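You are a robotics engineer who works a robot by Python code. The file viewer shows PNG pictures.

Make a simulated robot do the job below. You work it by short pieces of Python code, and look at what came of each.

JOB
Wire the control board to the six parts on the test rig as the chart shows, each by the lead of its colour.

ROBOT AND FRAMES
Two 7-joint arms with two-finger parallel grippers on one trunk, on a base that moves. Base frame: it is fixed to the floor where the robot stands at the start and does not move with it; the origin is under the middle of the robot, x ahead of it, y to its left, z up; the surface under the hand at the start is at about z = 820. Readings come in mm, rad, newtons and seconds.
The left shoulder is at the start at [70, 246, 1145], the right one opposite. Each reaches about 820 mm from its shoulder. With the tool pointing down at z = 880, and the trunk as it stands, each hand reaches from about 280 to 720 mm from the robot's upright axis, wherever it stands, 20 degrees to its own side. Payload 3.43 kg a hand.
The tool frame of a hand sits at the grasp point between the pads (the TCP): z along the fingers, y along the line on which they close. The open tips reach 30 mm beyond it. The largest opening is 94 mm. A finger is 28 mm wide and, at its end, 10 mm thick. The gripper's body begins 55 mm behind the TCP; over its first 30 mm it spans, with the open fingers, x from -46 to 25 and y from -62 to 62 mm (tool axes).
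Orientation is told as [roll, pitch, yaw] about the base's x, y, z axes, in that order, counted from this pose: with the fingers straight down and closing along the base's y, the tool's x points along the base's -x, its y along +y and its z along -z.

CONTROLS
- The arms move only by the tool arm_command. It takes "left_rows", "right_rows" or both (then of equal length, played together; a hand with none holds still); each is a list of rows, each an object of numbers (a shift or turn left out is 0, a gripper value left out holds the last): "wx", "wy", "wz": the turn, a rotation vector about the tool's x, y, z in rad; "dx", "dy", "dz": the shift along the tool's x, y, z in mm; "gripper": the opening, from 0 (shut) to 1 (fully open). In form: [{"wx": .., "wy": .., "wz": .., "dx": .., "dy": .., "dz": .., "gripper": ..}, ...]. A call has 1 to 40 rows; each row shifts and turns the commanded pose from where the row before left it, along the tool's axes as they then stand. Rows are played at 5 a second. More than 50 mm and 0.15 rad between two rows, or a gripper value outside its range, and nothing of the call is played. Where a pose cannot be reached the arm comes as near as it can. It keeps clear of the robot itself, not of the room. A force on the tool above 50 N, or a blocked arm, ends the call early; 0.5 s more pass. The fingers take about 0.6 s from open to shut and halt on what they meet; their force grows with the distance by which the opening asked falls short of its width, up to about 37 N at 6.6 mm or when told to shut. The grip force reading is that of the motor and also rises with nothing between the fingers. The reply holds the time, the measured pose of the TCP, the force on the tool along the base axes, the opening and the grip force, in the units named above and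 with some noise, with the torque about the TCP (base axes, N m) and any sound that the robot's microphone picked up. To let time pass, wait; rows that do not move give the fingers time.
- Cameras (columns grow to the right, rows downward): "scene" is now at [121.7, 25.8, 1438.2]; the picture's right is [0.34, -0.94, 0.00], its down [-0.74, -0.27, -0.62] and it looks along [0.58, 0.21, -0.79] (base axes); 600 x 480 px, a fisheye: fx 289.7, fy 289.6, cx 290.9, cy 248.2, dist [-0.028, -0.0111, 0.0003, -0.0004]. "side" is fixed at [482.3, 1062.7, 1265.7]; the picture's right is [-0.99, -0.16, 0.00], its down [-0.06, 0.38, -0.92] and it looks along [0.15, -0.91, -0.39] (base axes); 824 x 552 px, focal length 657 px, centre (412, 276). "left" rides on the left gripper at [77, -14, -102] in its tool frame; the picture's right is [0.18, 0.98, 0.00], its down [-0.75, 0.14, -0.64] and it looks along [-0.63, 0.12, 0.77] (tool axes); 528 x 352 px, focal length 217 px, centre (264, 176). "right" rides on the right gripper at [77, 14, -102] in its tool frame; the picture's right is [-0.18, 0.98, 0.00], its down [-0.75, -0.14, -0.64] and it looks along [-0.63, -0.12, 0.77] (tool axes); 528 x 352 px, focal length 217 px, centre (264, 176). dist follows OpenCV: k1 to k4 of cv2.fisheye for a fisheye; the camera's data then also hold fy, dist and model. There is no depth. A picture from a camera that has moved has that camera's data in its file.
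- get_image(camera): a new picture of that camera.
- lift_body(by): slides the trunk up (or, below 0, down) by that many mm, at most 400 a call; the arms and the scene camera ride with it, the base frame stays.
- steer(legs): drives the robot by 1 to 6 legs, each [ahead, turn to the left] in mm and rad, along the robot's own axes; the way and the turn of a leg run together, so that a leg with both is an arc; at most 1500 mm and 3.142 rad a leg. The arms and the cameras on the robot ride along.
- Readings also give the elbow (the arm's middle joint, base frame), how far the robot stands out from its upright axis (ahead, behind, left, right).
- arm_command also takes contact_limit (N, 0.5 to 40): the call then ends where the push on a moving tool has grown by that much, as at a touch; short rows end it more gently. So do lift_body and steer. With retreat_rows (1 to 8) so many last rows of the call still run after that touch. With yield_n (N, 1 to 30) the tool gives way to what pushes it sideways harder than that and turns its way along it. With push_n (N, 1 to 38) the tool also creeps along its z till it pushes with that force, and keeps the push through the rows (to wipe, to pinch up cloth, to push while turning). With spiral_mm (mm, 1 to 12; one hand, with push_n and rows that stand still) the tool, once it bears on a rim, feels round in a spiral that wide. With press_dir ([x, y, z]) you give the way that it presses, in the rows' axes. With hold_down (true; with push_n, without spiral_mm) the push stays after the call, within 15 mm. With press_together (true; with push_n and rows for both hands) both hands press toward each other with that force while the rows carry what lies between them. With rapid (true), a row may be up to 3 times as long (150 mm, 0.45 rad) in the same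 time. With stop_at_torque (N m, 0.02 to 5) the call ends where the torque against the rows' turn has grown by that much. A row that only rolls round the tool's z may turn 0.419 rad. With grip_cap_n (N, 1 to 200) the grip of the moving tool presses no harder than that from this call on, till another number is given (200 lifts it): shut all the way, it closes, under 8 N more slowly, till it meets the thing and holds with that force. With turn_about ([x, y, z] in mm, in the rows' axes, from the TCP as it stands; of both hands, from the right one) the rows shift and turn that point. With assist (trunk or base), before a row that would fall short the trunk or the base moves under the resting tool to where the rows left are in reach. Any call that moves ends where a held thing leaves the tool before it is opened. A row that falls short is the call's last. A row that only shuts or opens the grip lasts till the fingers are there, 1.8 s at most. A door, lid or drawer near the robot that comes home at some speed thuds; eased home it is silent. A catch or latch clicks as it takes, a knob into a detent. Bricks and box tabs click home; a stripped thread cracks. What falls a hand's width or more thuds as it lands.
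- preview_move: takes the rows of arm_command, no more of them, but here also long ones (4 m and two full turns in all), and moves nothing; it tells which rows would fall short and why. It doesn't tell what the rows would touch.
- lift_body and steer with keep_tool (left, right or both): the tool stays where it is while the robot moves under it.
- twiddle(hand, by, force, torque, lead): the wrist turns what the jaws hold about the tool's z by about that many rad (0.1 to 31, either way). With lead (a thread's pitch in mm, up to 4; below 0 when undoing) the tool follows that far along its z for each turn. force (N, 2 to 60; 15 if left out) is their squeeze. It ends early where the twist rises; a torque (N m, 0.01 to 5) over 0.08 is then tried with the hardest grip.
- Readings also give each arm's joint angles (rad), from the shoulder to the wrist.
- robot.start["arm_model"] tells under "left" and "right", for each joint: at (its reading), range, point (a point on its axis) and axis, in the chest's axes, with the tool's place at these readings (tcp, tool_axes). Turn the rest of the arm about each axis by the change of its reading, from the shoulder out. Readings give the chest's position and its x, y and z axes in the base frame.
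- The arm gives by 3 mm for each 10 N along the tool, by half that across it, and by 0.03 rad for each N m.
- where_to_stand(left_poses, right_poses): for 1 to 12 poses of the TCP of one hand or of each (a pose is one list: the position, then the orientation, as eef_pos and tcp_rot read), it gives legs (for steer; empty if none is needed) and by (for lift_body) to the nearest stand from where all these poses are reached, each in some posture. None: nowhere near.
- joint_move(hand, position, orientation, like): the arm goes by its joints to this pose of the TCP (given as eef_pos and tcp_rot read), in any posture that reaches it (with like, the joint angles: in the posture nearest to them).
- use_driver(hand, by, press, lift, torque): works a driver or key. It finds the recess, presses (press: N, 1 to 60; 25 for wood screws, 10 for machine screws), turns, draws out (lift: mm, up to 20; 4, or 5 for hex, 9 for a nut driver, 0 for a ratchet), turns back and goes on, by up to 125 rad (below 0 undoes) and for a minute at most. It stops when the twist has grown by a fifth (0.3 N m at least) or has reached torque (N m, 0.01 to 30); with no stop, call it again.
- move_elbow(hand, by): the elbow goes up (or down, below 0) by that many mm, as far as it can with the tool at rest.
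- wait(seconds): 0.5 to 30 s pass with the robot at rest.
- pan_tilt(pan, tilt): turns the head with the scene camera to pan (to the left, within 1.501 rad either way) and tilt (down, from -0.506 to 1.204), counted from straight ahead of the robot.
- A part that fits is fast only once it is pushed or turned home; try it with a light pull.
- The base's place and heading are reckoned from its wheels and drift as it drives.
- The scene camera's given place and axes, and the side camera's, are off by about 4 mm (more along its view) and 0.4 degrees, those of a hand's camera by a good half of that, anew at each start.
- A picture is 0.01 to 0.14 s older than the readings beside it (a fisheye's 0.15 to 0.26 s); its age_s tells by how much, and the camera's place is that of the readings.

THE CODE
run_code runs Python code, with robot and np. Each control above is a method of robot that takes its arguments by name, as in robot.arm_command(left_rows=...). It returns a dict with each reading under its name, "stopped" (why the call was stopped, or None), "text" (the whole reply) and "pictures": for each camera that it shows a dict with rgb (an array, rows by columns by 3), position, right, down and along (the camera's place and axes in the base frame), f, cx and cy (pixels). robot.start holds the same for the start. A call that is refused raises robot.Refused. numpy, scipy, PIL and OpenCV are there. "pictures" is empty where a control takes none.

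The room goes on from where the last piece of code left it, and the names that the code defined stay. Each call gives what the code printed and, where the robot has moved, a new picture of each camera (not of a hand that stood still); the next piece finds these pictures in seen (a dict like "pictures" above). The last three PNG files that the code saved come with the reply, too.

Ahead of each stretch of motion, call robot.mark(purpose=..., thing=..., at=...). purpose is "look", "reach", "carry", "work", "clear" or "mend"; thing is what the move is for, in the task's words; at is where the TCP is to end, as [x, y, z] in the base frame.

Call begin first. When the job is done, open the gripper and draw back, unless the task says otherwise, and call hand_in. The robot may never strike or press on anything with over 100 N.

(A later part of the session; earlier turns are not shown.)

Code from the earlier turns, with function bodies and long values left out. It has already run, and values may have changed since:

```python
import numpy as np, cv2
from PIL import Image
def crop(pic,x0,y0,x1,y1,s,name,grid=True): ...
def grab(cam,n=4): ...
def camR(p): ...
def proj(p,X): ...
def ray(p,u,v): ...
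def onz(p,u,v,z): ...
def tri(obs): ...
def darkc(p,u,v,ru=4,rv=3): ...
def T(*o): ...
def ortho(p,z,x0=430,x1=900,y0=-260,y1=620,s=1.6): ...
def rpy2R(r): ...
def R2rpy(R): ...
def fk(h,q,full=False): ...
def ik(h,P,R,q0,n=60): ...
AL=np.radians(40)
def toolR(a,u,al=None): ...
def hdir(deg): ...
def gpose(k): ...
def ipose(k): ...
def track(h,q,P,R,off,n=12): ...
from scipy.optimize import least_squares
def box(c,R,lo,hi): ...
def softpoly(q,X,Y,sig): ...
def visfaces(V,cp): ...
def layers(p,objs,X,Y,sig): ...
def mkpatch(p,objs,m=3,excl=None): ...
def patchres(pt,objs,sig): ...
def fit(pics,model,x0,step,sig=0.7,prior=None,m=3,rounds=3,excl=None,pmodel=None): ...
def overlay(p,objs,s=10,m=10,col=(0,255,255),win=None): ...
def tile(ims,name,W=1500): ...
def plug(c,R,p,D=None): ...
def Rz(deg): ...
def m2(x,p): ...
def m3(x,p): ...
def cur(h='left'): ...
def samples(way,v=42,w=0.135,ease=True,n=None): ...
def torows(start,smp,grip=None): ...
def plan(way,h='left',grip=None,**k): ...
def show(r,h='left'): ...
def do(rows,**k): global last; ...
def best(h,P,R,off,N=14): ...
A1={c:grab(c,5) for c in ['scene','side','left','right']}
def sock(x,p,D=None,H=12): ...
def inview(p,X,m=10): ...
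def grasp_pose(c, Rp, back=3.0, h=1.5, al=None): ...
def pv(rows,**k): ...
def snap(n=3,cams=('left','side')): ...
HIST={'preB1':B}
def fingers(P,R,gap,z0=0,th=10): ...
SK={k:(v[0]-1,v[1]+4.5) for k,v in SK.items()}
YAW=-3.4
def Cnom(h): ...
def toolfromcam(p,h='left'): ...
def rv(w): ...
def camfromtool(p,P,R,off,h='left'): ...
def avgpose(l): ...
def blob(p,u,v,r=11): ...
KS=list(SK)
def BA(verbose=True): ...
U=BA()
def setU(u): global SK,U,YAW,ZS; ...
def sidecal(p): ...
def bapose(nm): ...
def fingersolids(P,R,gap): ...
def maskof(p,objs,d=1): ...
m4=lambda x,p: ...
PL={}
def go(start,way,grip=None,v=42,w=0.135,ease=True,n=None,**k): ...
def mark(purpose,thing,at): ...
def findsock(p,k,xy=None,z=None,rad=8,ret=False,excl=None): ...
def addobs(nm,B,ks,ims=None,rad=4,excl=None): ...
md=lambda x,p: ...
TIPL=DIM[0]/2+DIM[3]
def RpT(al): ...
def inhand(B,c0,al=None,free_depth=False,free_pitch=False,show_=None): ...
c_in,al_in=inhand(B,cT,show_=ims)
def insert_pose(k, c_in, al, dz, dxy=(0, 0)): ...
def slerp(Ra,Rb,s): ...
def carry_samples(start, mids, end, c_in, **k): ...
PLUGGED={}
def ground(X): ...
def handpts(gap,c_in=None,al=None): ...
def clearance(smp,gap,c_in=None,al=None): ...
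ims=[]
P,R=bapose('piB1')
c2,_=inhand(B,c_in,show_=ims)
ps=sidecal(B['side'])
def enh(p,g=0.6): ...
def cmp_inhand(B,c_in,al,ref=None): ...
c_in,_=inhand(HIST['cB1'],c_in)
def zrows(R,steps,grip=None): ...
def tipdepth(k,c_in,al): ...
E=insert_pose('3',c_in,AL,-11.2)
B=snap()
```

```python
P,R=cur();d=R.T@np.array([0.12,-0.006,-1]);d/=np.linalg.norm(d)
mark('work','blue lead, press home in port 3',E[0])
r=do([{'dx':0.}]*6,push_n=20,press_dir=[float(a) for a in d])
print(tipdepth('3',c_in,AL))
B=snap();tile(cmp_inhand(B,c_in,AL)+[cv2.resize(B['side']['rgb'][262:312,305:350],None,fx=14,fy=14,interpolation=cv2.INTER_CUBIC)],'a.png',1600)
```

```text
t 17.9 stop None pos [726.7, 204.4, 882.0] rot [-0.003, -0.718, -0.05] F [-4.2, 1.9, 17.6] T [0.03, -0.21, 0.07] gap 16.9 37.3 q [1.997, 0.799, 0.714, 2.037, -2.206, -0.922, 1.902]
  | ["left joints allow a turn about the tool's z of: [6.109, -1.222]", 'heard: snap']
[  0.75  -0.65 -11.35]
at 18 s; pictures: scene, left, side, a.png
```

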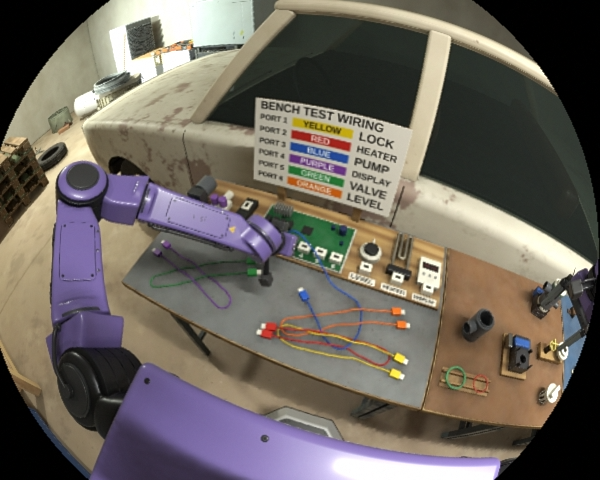

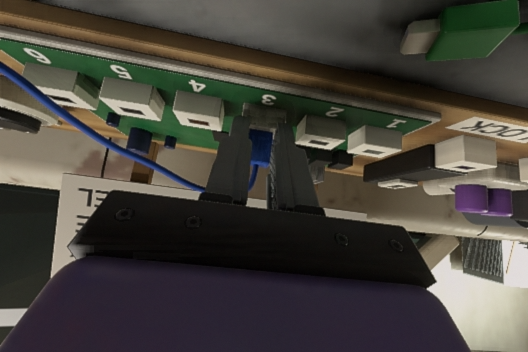

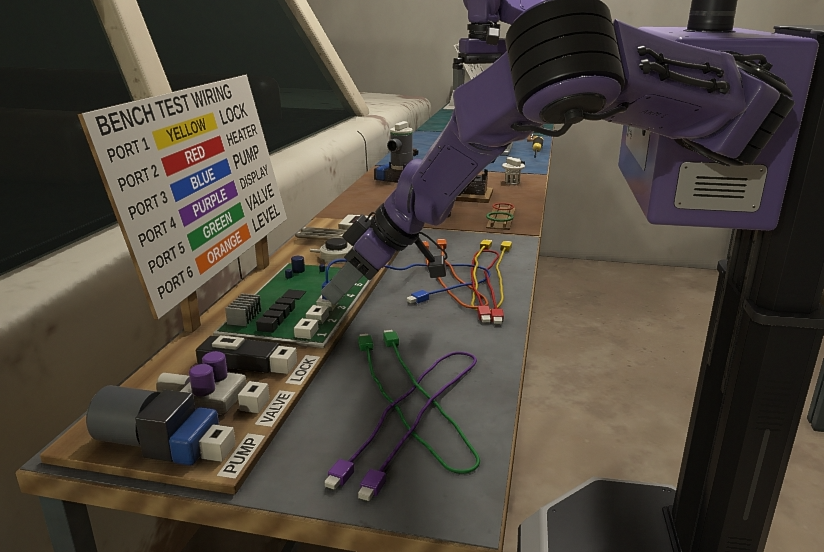

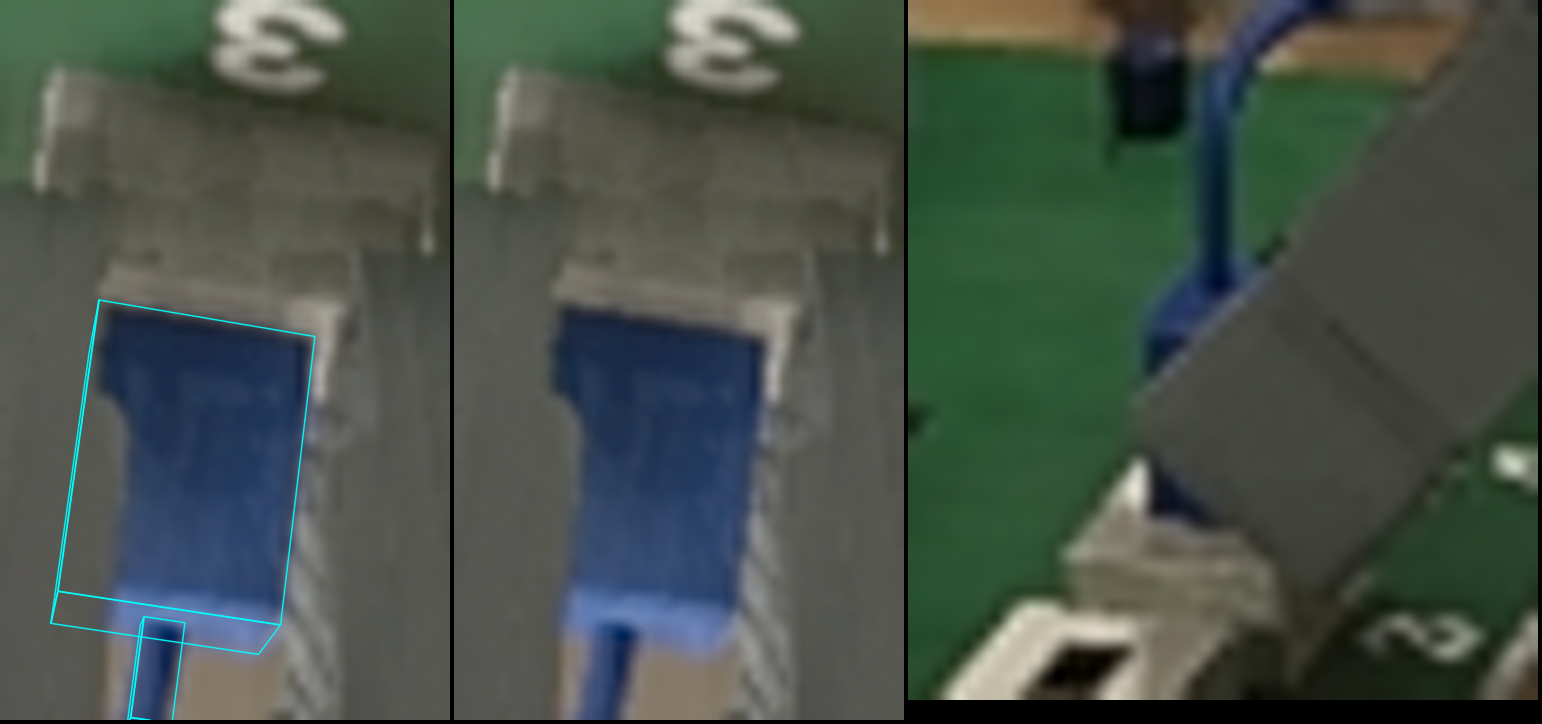

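```python
r=robot.wait(seconds=0.5);last=r;show(r);print(tipdepth('3',c_in,AL))
```

```text
t 18.4 stop None pos [726.8, 204.3, 882.1] rot [0.0, -0.716, -0.052] F [-5.9, 4.3, 18.7] T [0.04, -0.18, 0.07] gap 16.9 37.3 q [1.998, 0.796, 0.714, 2.035, -2.199, -0.923, 1.901]
[  0.78  -0.66 -11.31]
at 18 s; pictures: scene, side
```

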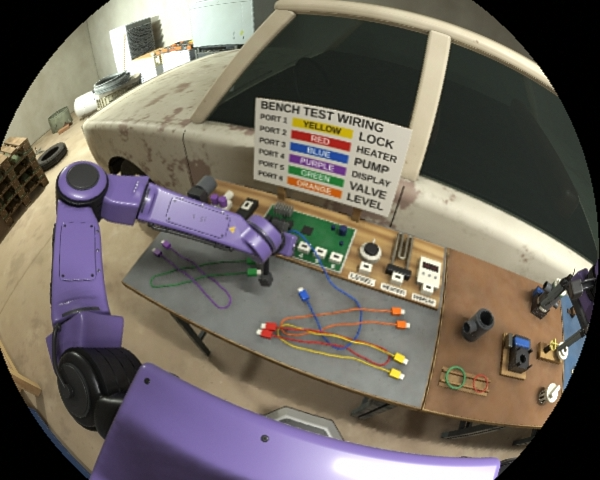

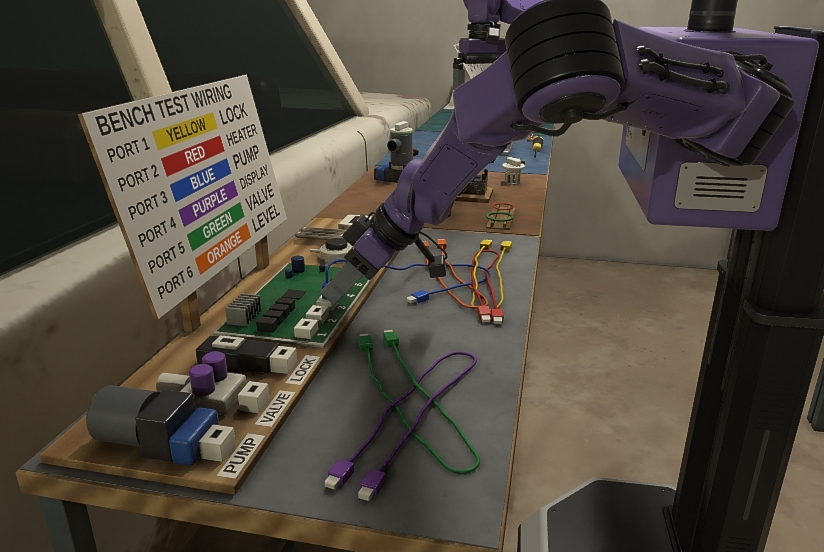

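```python
mark('work','blue lead, light pull at port 3',cur()[0])
R=cur()[1]
r=do(zrows(R,[[-.2,.3,1.0],[0,0,0],[0,0,0]]));print(tipdepth('3',c_in,AL))
```

```text
t 19.0 stop None pos [726.8, 204.4, 882.1] rot [-0.005, -0.715, -0.045] F [-2.3, 3.1, 15.0] T [0.04, -0.2, 0.08] gap 16.9 37.3 q [1.998, 0.799, 0.714, 2.039, -2.201, -0.92, 1.902]
  | ["left joints allow a turn about the tool's z of: [6.109, -1.222]"]
[  0.73  -0.61 -11.33]
at 19 s; pictures: scene, side
```

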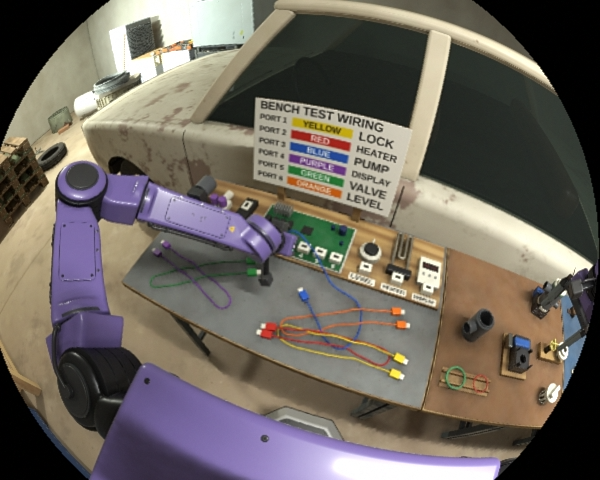

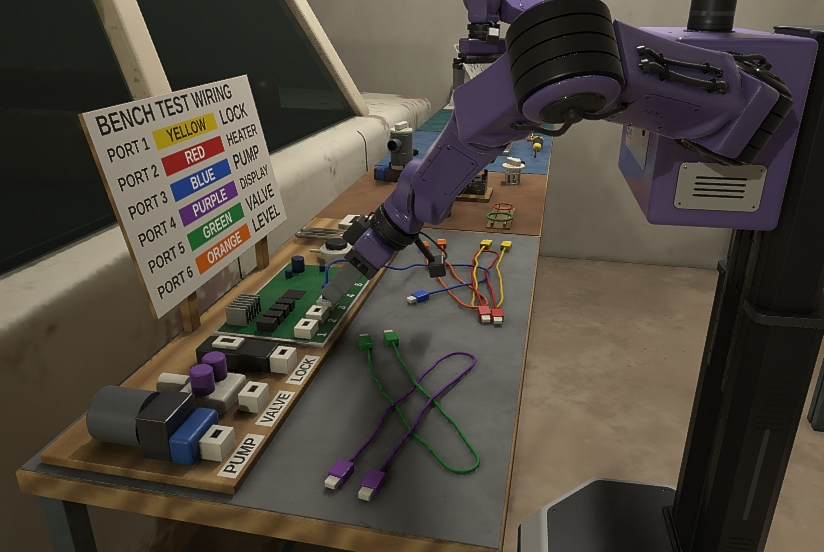

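```python
def comp(R,F):
    return R@(np.array([.15,.15,.3])*(R.T@np.array(F,float)))
F=np.array(last['left_wrist_force']);d=comp(R,F-[-.7,.3,-3.5])*1.08;print(d)
r=do(zrows(R,[d*.55,d*.45,[0,0,0],[0,0,0]]));print(tipdepth('3',c_in,AL))
B=snap();tile(cmp_inhand(B,c_in,AL),'a.png',1600)
```

```text
[-1.86  0.54  4.84]
t 19.9 stop None pos [727.1, 204.5, 882.3] rot [-0.008, -0.707, -0.042] F [0.7, -1.4, 6.2] T [-0.03, -0.17, -0.03] gap 16.9 37.4 q [2.007, 0.803, 0.71, 2.042, -2.187, -0.916, 1.892]
  | ["left joints allow a turn about the tool's z of: [6.109, -1.222]"]
[  0.71  -0.56 -11.34]
at 20 s; pictures: scene, side, a.png
```

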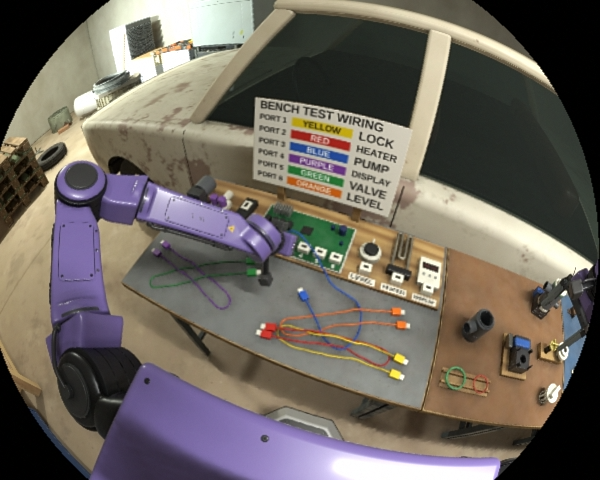

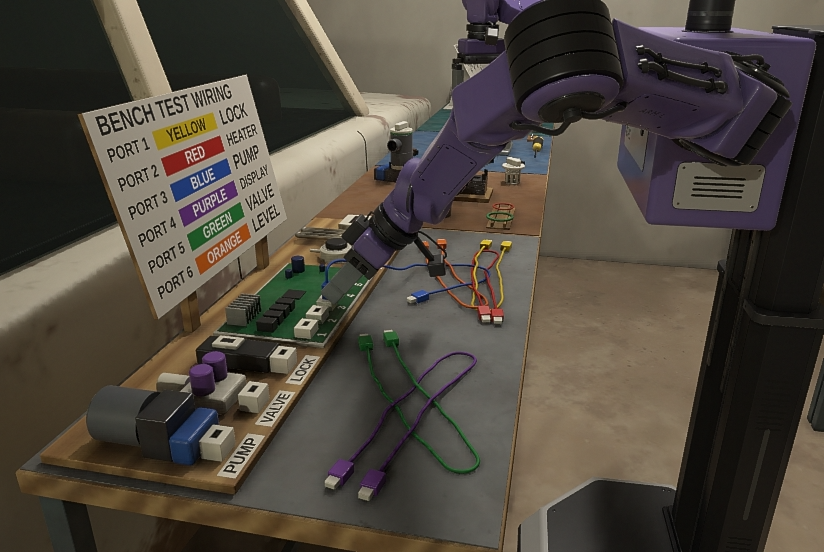

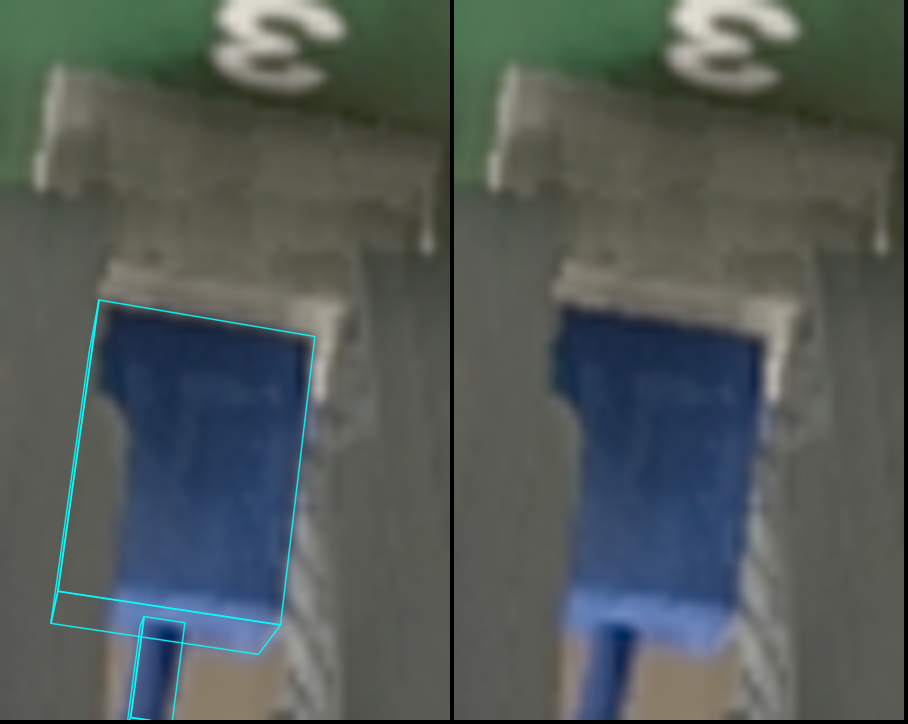

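```python
r=do(zrows(R,[[-.3,-.1,2.2],[-.3,-.1,1.8],[0,0,0],[0,0,0]]),contact_limit=11);print(tipdepth('3',c_in,AL))
B=snap();tile(cmp_inhand(B,c_in,AL),'a.png',1600)
```

```text
t 20.9 stop None pos [726.4, 206.3, 883.3] rot [-0.01, -0.699, -0.046] F [3.2, -1.8, -1.7] T [-0.08, -0.03, -0.05] gap 16.9 37.0 q [2.014, 0.803, 0.707, 2.044, -2.176, -0.913, 1.881]
  | ["left joints allow a turn about the tool's z of: [6.109, -1.222]"]
[ -0.32   1.05 -10.55]
at 21 s; pictures: scene, side, a.png
```

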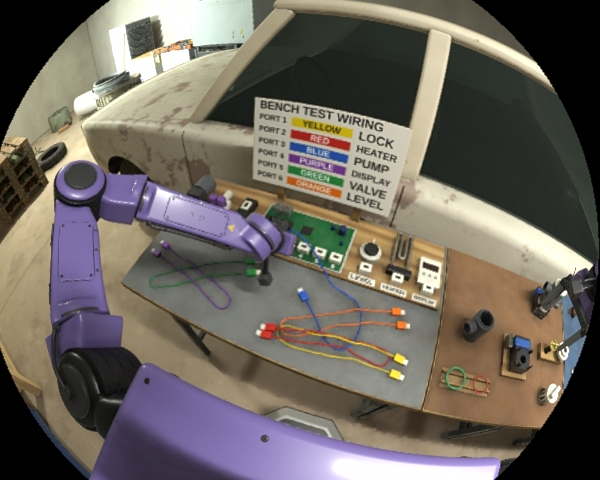

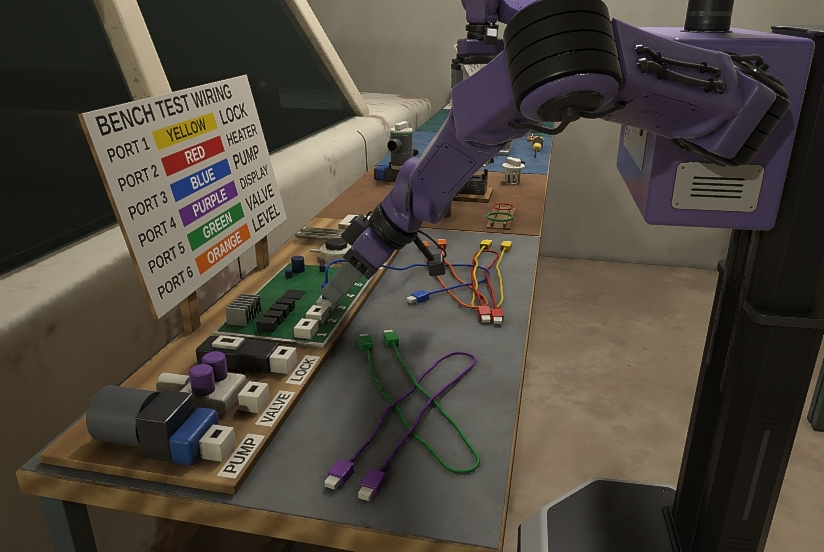

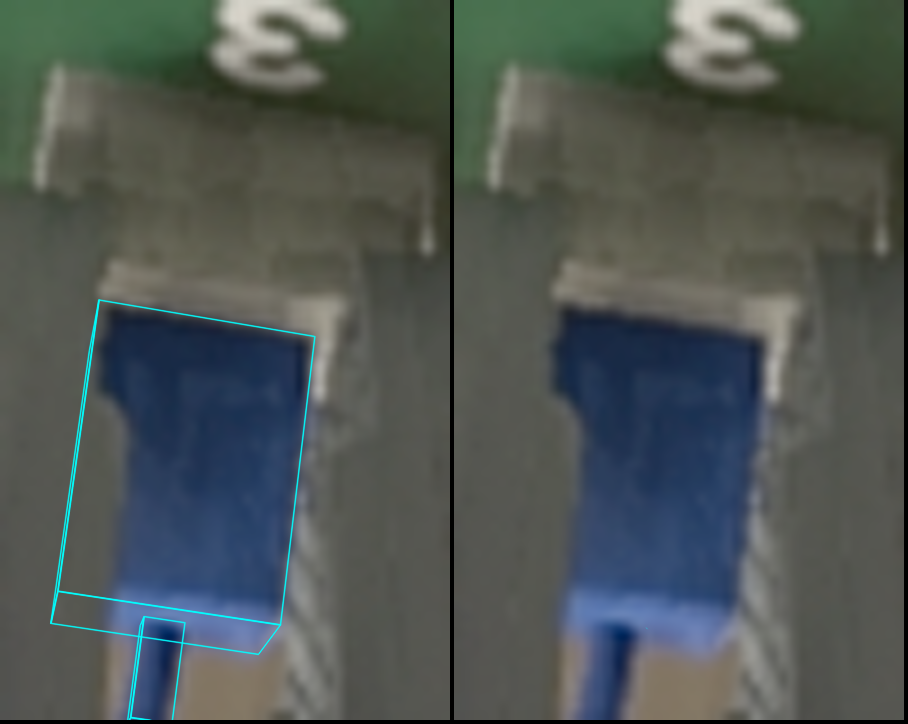

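```python
PLUGGED['3']='blue'
def scenecal(p):
    return p
def hsvmask(p,col):
    h=cv2.cvtColor(p['rgb'],cv2.COLOR_RGB2HSV).astype(int);H,S_,V=h[...,0],h[...,1],h[...,2]
    return {'blue':(H>100)&(H<122)&(S_>90),'orange':(H>5)&(H<15)&(S_>150),'red':((H<5)|(H>172))&(S_>120),'yellow':(H>20)&(H<32)&(S_>140),'green':(H>52)&(H<80)&(S_>80),'purple':(H>132)&(H<155)&(S_>70)}[col]&(V>25)
def carve(pics,col,lo,hi,tol):
    g=np.array(np.meshgrid(*[np.arange(a,b,3.) for a,b in zip(lo,hi)])).reshape(3,-1).T;ok=np.ones(len(g),bool)
    for p,t in zip(pics,tol):
        d=cv2.distanceTransform((~hsvmask(p,col)).astype(np.uint8),cv2.DIST_L2,3);uv=np.floor(proj(p,g)).astype(int)
        ins=(uv[:,0]>=0)&(uv[:,1]>=0)&(uv[:,0]<d.shape[1])&(uv[:,1]<d.shape[0]);v=np.full(len(g),99.);v[ins]=d[uv[ins,1],uv[ins,0]];ok&=v<=t
    return g[ok]
B['scene']=grab('scene',4);P,R=avgpose([toolfromcam(B['left']),(B['P'],B['R'])]);p=camfromtool(B['left'],P,R,U['L'])
pts=carve([p,B['scene']],'blue',[640,0,820],[790,220,930],[0.5,1.5])
for y in range(0,220,12):
    s=pts[(pts[:,1]>=y)&(pts[:,1]<y+12)]
    if len(s):print(y+6,np.median(s,0),s.min(0),s.max(0))
Image.fromarray(ortho(B['scene'],824,s=1.6)).save('a.png');crop(B['scene'],270,215,420,390,7,'b.png')
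```

```text
90 [697.  93. 865.] [694.  90. 862.] [700.  93. 865.]
102 [703. 102. 871.] [694.  96. 865.] [712. 105. 874.]
114 [709. 108. 874.] [706. 108. 874.] [715. 111. 877.]
126 [724. 126. 883.] [715. 120. 871.] [736. 129. 886.]
138 [727. 132. 880.] [724. 132. 874.] [733. 141. 889.]
150 [736.  145.5 892. ] [730. 144. 871.] [745. 150. 892.]
198 [772. 201. 865.] [751. 198. 847.] [787. 201. 895.]
210 [778. 207. 859.] [757. 204. 838.] [787. 213. 886.]
at 21 s; pictures: a.png, b.png
```

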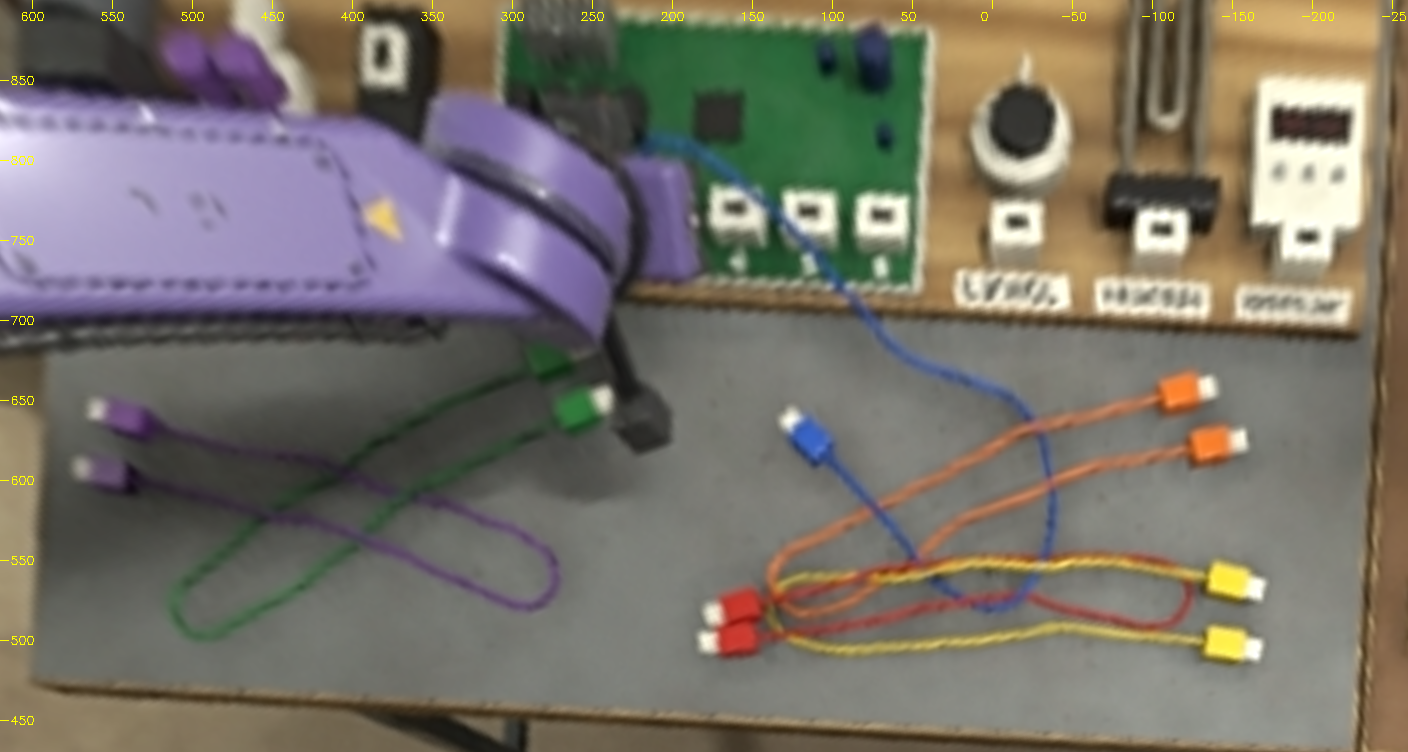

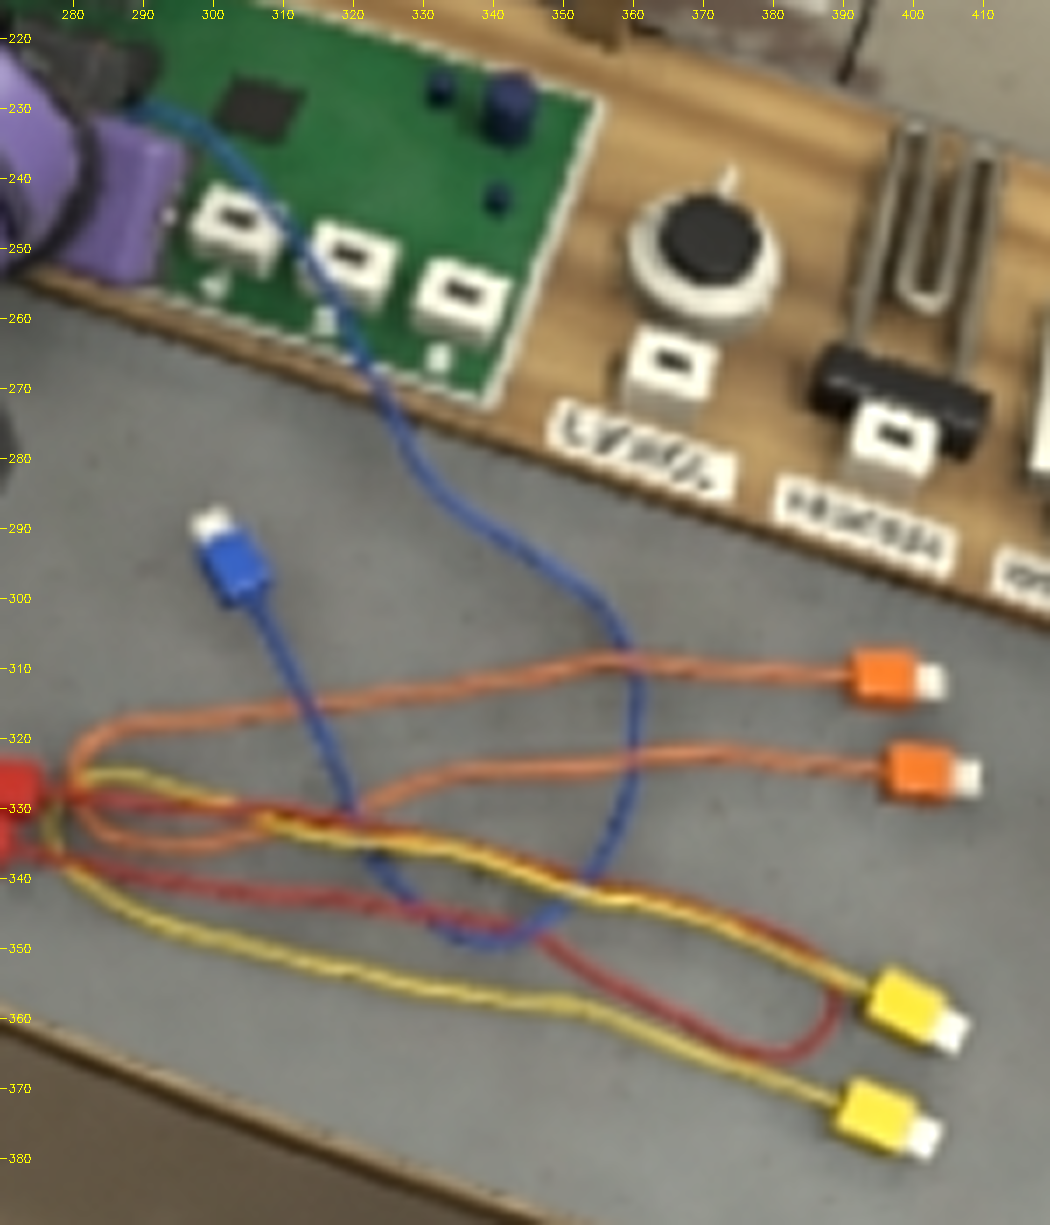

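```python
p=A1['scene'];Xs=[];uvs=[]
for k in KS:
    x,e,im=findsock(p,k,ret=True,rad=9);Xs.append([*SK[k],ZS]);uvs.append(proj(p,[*x,ZS])[0])
for k in['P1','P2','G2','B2','O1','O2','Y1','Y2']:
    x,sd,e=fit([p],m3,np.array(PL[k])+[-5,0,0],[1,1,3],0.9,prior=lambda x:np.array([(x[2]-PL[k][2])/1.]));Xs.append([*PL[k][:2],825.5]);uvs.append(proj(p,[*x[:2],825.5])[0])
def scadj(p,o):
    q=dict(p);M=camR(p);q['position']=p['position']+M.T@o[:3];q['right'],q['down'],q['along']=rv(o[3:])@M;return q
o=least_squares(lambda o:np.r_[(proj(scadj(p,o),Xs)-uvs).ravel()/.3,o/np.r_[[4]*3,[.007]*3]],np.zeros(6),x_scale=[1,1,1,.002,.002,.002],loss='soft_l1');OSC=o.x;print(OSC*[1,1,1,1e3,1e3,1e3],np.round(o.fun[:-6]*.3,1))
def scenecal(p):return scadj(p,OSC)
def locate(k,pics,x0=None,ims=None,free_z=False):
    x0=np.array(PL[k] if x0 is None else x0,float);sg=[0.9 if q.get('model') else 0.6 for q in pics]
    if free_z:x,sd,e=fit(pics,m4,list(x0[:3])+[825.5],[1,1,3,1],sg);mm=m4
    else:x,sd,e=fit(pics,m3,x0[:3],[1,1,3],sg);mm=m3
    print(k,x,sd,round(e,1))
    if ims is not None:ims+=[overlay(q,mm(x,q),9,8) for q in pics]
    return x
ims=[];sc=scenecal(B['scene'])
for k,x0 in[('O1',(656,-118,-74)),('O2',(623,-136,-76))]:PL[k]=tuple(locate(k,[sc],x0,ims))
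tile(ims,'a.png')
def release_and_reach(k_next,mids,dz=32,gap=27,back=38,v=42):
    P,R=cur();G=grasp_pose([*PL[k_next][:2],825.5],Rz(PL[k_next][2]),back=3.5,h=1.3);pre=(G[0]+[0,0,dz],G[1])
    way=[(P,R),(P-R[:,2]*back+[0,0,4],R)]+[(np.array(c,float),slerp(R,G[1],s) if np.isscalar(s) else s) for c,s in mids]+[pre]
    smp=samples(way,v=v);clearance(smp,gap)
    return [{'gripper':gap/94}]+torows((P,R),smp),pre
rows,pre=release_and_reach('O1',[([665,150,965],0.25),([650,-20,935],0.8)])
print(len(rows),pv(rows),pre[0])
```

```text
[10.78 -3.65  4.26 -2.54 16.1  -0.86] [ 0.2 -0.2  0.1 -0.2 -0.2 -0.1 -0.2 -0.1 -0.3 -0.  -0.3  0.1 -0.4  0.  -0.3  0.1 -0.4  0.1 -0.2  0.3 -0.2  0.3  0.   0.4  0.1 -0.1  0.1 -0.1  0.5  0.1  0.8
  0.2  0.8  0.   0.6 -0.   0.3 -1.   0.1 -0.8]
O1 [ 658.59 -111.72  -77.7 ] [0.22 0.22 1.01] 6.4
O2 [ 626.58 -130.92  -80.27] [0.21 0.22 1.01] 7.0
  fing [21, 53, 84, 93, 99, 102, 102, 101, 100, 98, 94, 90, 85, 81, 76, 71, 61, 47, 34, 29]
  body [96, 122, 143, 153, 159, 163, 163, 163, 163, 161, 152, 144, 135, 127, 119, 111, 97, 75, 53, 50]
  cam [70, 96, 127, 147, 164, 178, 189, 199, 209, 216, 219, 221, 221, 220, 218, 214, 204, 187, 172, 165]
21 every row is in reach [654.87 -94.64 883.31]
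at 21 s; pictures: scene, side, a.png
```

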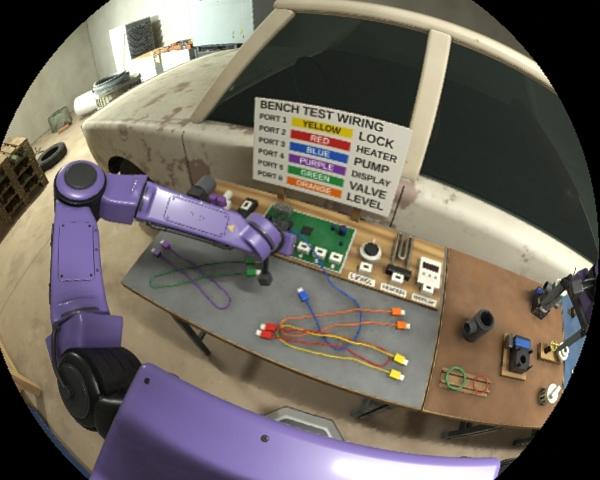

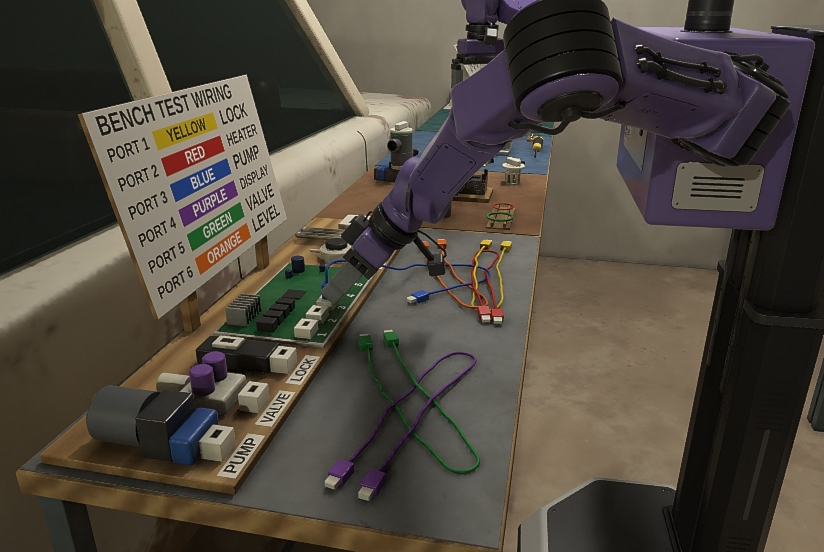

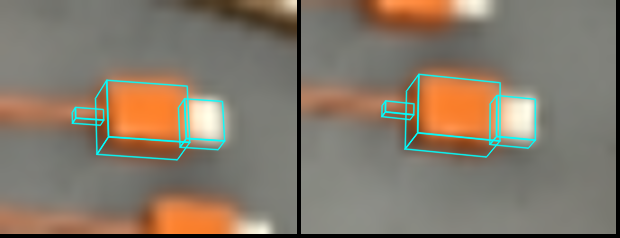

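```python
def release(thing,gap=27,back=36):
    P,R=cur();E=P-R[:,2]*back+[0,0,4];mark('clear',thing,E)
    return do([{'gripper':gap/94}]+torows((P,R),samples([(P,R),(E,R)],v=22)))
def est(B): return avgpose([toolfromcam(B['left']),(B['P'],B['R'])])
def plan_reach(k,mids,dz=32,gap=27,v=42,start=None,G=None):
    P,R=start or cur();G=G or grasp_pose([*PL[k][:2],825.5],Rz(PL[k][2]),back=3.5,h=1.3);pre=(G[0]+[0,0,dz],G[1])
    way=[(P,R)]+[(np.array(c,float),slerp(R,G[1],s) if np.isscalar(s) else s) for c,s in mids]+[pre]
    smp=samples(way,v=v);clearance(smp,gap)
    return torows((P,R),smp,gap/94),pre
r=release('blue lead in port 3')
B=snap();crop(B['left'],150,0,380,200,4,'a.png')
rows,pre=plan_reach('O1',[([665,150,962],0.25),([650,-20,935],0.8)])
t=pv(rows);print(len(rows),t)
if 'every row' in t and abs(last['left_wrist_force'][2])<2.5:
    mark('reach','orange lead, far plug',pre[0]);r=do(rows);print(pre[0],R2rpy(pre[1]))
```

```text
t 22.6 stop None pos [703.5, 206.6, 914.9] rot [0.002, -0.697, -0.055] F [0.1, -0.1, 0.0] T [-0.02, -0.03, 0.02] gap 27.0 0.1 q [2.135, 0.866, 0.684, 2.164, -2.086, -0.981, 1.854]
  | ["left joints allow a turn about the tool's z of: [6.109, -1.222]"]
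  fing [52, 70, 86, 95, 99, 99, 98, 97, 95, 92, 88, 84, 80, 76, 71, 61, 47, 34, 29]
  body [121, 132, 145, 155, 160, 161, 161, 160, 158, 150, 142, 134, 126, 118, 110, 97, 75, 53, 50]
  cam [99, 118, 141, 162, 177, 188, 198, 207, 214, 217, 219, 220, 220, 218, 214, 204, 187, 172, 165]
19 every row is in reach
t 27.1 stop None pos [655.7, -95.3, 884.5] rot [-0.003, 0.875, 1.789] F [-0.6, 1.0, -0.6] T [-0.03, 0.0, 0.0] gap 27.0 0.0 q [1.838, 0.264, 0.876, 1.737, -0.841, -0.07, 2.62]
  | ["left joints allow a turn about the tool's z of: [6.109, -2.443]"]
[654.87 -94.64 883.31] [0.   0.87 1.79]
at 27 s; pictures: scene, left, side, a.png
```

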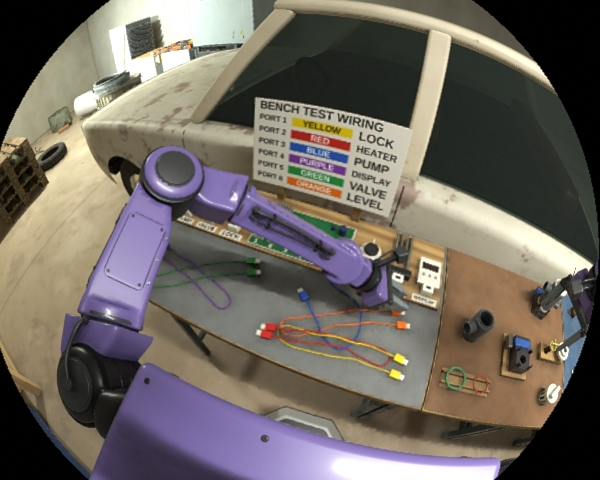

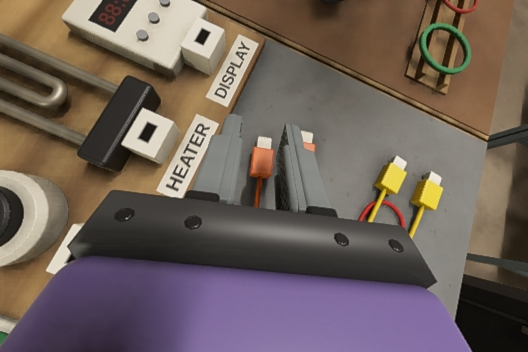

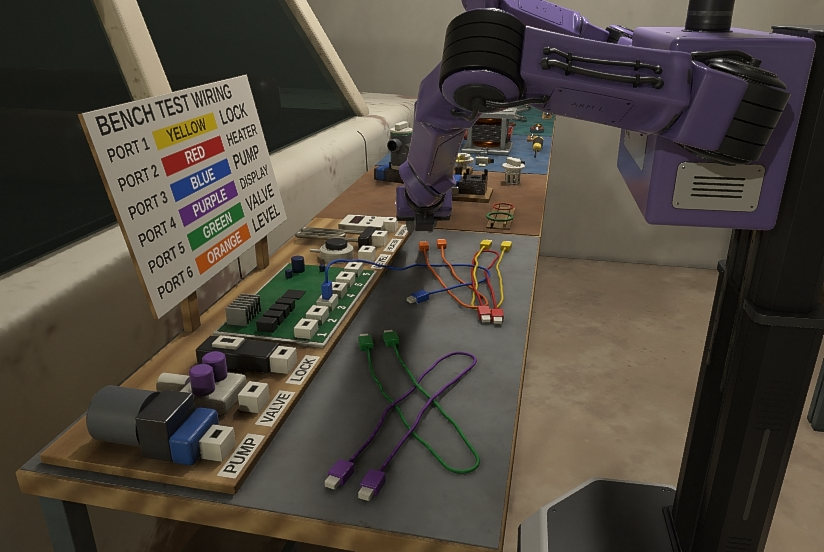

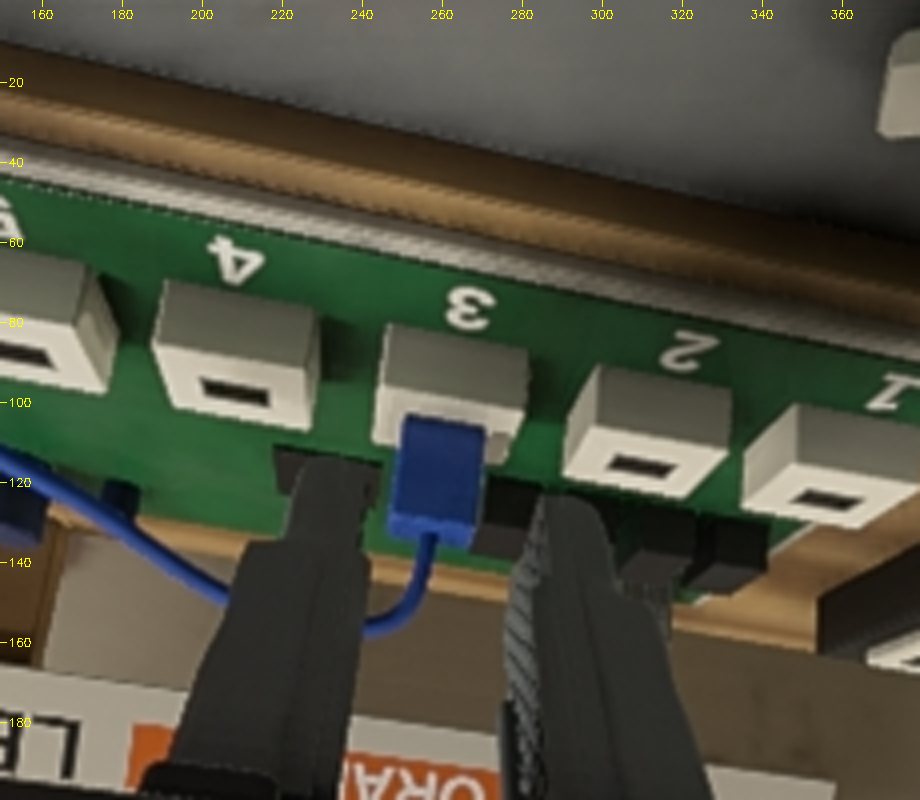

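```python
def pregrasp_measure(nm,k,socks=(),others=(),use_side=False):
    global B,P,R
    B=snap();HIST[nm]=B;ims=[]
    if len(socks):addobs(nm,B,socks,ims);setU(BA(False));P,R=bapose(nm);print(' hp',U['hp'][-1]*[1,1,1,1e3,1e3,1e3],'L',U['L'][:3],'ZS',ZS)
    else:P,R=est(B)
    p=camfromtool(B['left'],P,R,U['L']);ex=maskof(p,fingersolids(P,R,B['gap'])[::2]+fingersolids(P,R,B['gap'])[4:]+[box(P,R,[0,-40,-60],[16.5,-B['gap']/2+1.8,3])],0)
    for kk in[k]+list(others):
        x=coarse(p,kk,ex);x,sd,e=fit([p],m3,x,[1,1,3],0.6,excl=[ex]);print(kk,x,'was',np.array(PL[kk]),round(e,1));PL[kk]=tuple(x);ims.append(overlay(p,m3(x,p),10,10))
    if use_side:
        ps=sidecal(B['side']);x,sd,e=fit([p,ps],m4,list(PL[k])+[825.5],[1,1,3,1],0.6,excl=[ex,None]);print(' with side',x);ims.append(overlay(ps,m4(x,ps),10,10))
    tile(ims,'a.png');return p
def coarse(p,k,ex=None,rad=8):
    x0=np.array(PL[k],float);pt=mkpatch(p,m3(x0,p),12,ex);bb=(1e18,None)
    for dx in np.arange(-rad,rad+.1,2.):
        for dy in np.arange(-rad,rad+.1,2.):
            x=x0+[dx,dy,0];e=np.sum(patchres(pt,m3(x,p),1.2)**2)
            if e<bb[0]:bb=(e,x)
    return bb[1]
p=pregrasp_measure('preO1','O1',['HEATER','DISPLAY'],['Y1','Y2'])
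```

```text
obs HEATER [-0.71 -0.73] 7.5
 obs DISPLAY [-0.36 -0.56] 9.1
 hp [ 0.23  0.21  0.19  0.74 -0.28 -1.54] L [-1.58  3.23  0.52] ZS 853.4591188651524
O1 [ 653.29 -112.27  -77.03] was [ 658.59 -111.72  -77.7 ] 12.1
Y1 [ 535.75 -141.84 -103.5 ] was [ 535.28 -144.24  -88.7 ] 9.3
Y2 [ 496.77 -140.08 -100.12] was [ 496.27 -141.83  -87.7 ] 9.8
at 27 s; pictures: a.png
```

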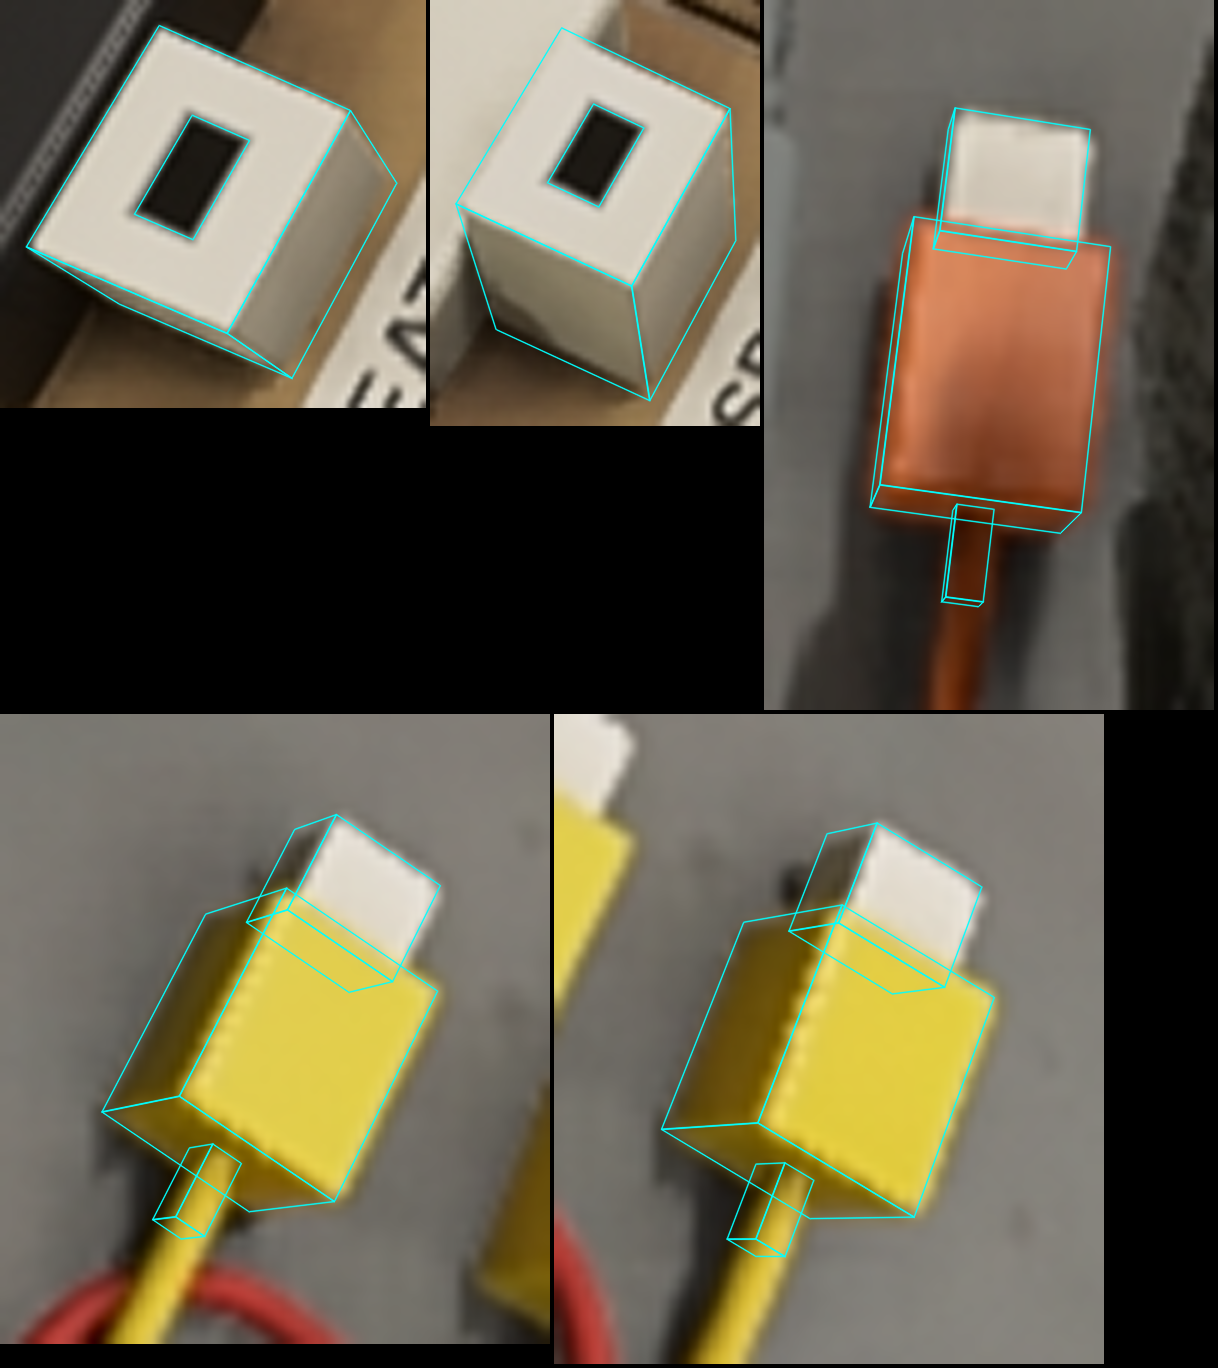

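```python
def descend_and_grip(nm,k,thing,socks=(),close=True,G=None,zc=825.5):
    global B,P,R,c_in,al_in
    G=G or grasp_pose([*PL[k][:2],zc],Rz(PL[k][2]),back=3.5,h=1.3);mark('reach',thing,G[0])
    h=(P-G[0])[2]
    r=go((P,R),[(G[0]+[0,0,min(15,h*.5)],G[1]),G],v=12,contact_limit=5);print(' aim',G[0],R2rpy(G[1]))
    B=snap();HIST['g'+nm]=B;ims=[]
    if len(socks):addobs('g'+nm,B,socks);setU(BA(False));P,R=bapose('g'+nm)
    else:
        a=est(B);P=.5*(a[0]+G[0]) if not r['stopped'] else a[0];R=a[1]
    p=camfromtool(B['left'],P,R,U['L']);mm=lambda x,p:plug(np.array([x[0],x[1],zc]),Rz(x[2]),p)
    x,sd,e=fit([p],mm,PL[k],[1,1,3],0.6);cT=R.T@(np.array([x[0],x[1],zc])-P);ims.append(overlay(p,mm(x,p),10,12))
    low=P+R@[-14,0,30];print(' P',P,'plug',x,'in tool',cT,'corner z',round(low[2],2),'back',round((np.array([x[0],x[1],zc])-low)@hdir(x[2]),2))
    al_in=np.arcsin(-R[2,2])
    if close and not r['stopped'] and abs(cT[1])<3:
        r=do([{'gripper':0.}]);B=snap();HIST['c'+nm]=B;cT[1]=0;c_in,_=inhand(B,cT,al_in,show_=ims);c_in[1]=0
    tile(ims,'a.png')
descend_and_grip('O1','O1','orange lead, far plug',['HEATER','DISPLAY'])
```

```text
t 29.1 stop None pos [648.0, -94.5, 851.7] rot [-0.005, 0.875, 1.791] F [0.5, -0.3, 0.1] T [-0.04, 0.01, 0.01] gap 27.0 0.0 q [1.775, 0.232, 0.84, 1.71, -0.86, 0.0, 2.571]
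  | ["left joints allow a turn about the tool's z of: [6.283, -4.014]"]
 aim [649.37 -95.23 851.31] [0.   0.87 1.8 ]
 obs HEATER [0.13 0.16] 8.8
 obs DISPLAY [-2.58 -0.16] 12.4
 P [649.22 -96.24 851.34] plug [ 653.24 -113.75  -75.14] in tool [-8.38  0.42 30.33] corner z 821.4 back 3.84
t 29.7 stop None pos [648.5, -95.0, 852.3] rot [-0.003, 0.875, 1.791] F [0.6, -0.1, -0.2] T [0.01, -0.01, -0.02] gap 16.8 36.8 q [1.775, 0.236, 0.84, 1.712, -0.86, 0.0, 2.569]
  | ["left joints allow a turn about the tool's z of: [6.283, -4.014]"]
 inhand d [ 0.75  2.34 -0.01 -6.48 -0.03] sd [0.04 0.03 0.02 0.14 0.05] 12.6 c [-7.91 -2.34 30.91]
at 30 s; pictures: scene, left, side, a.png
```

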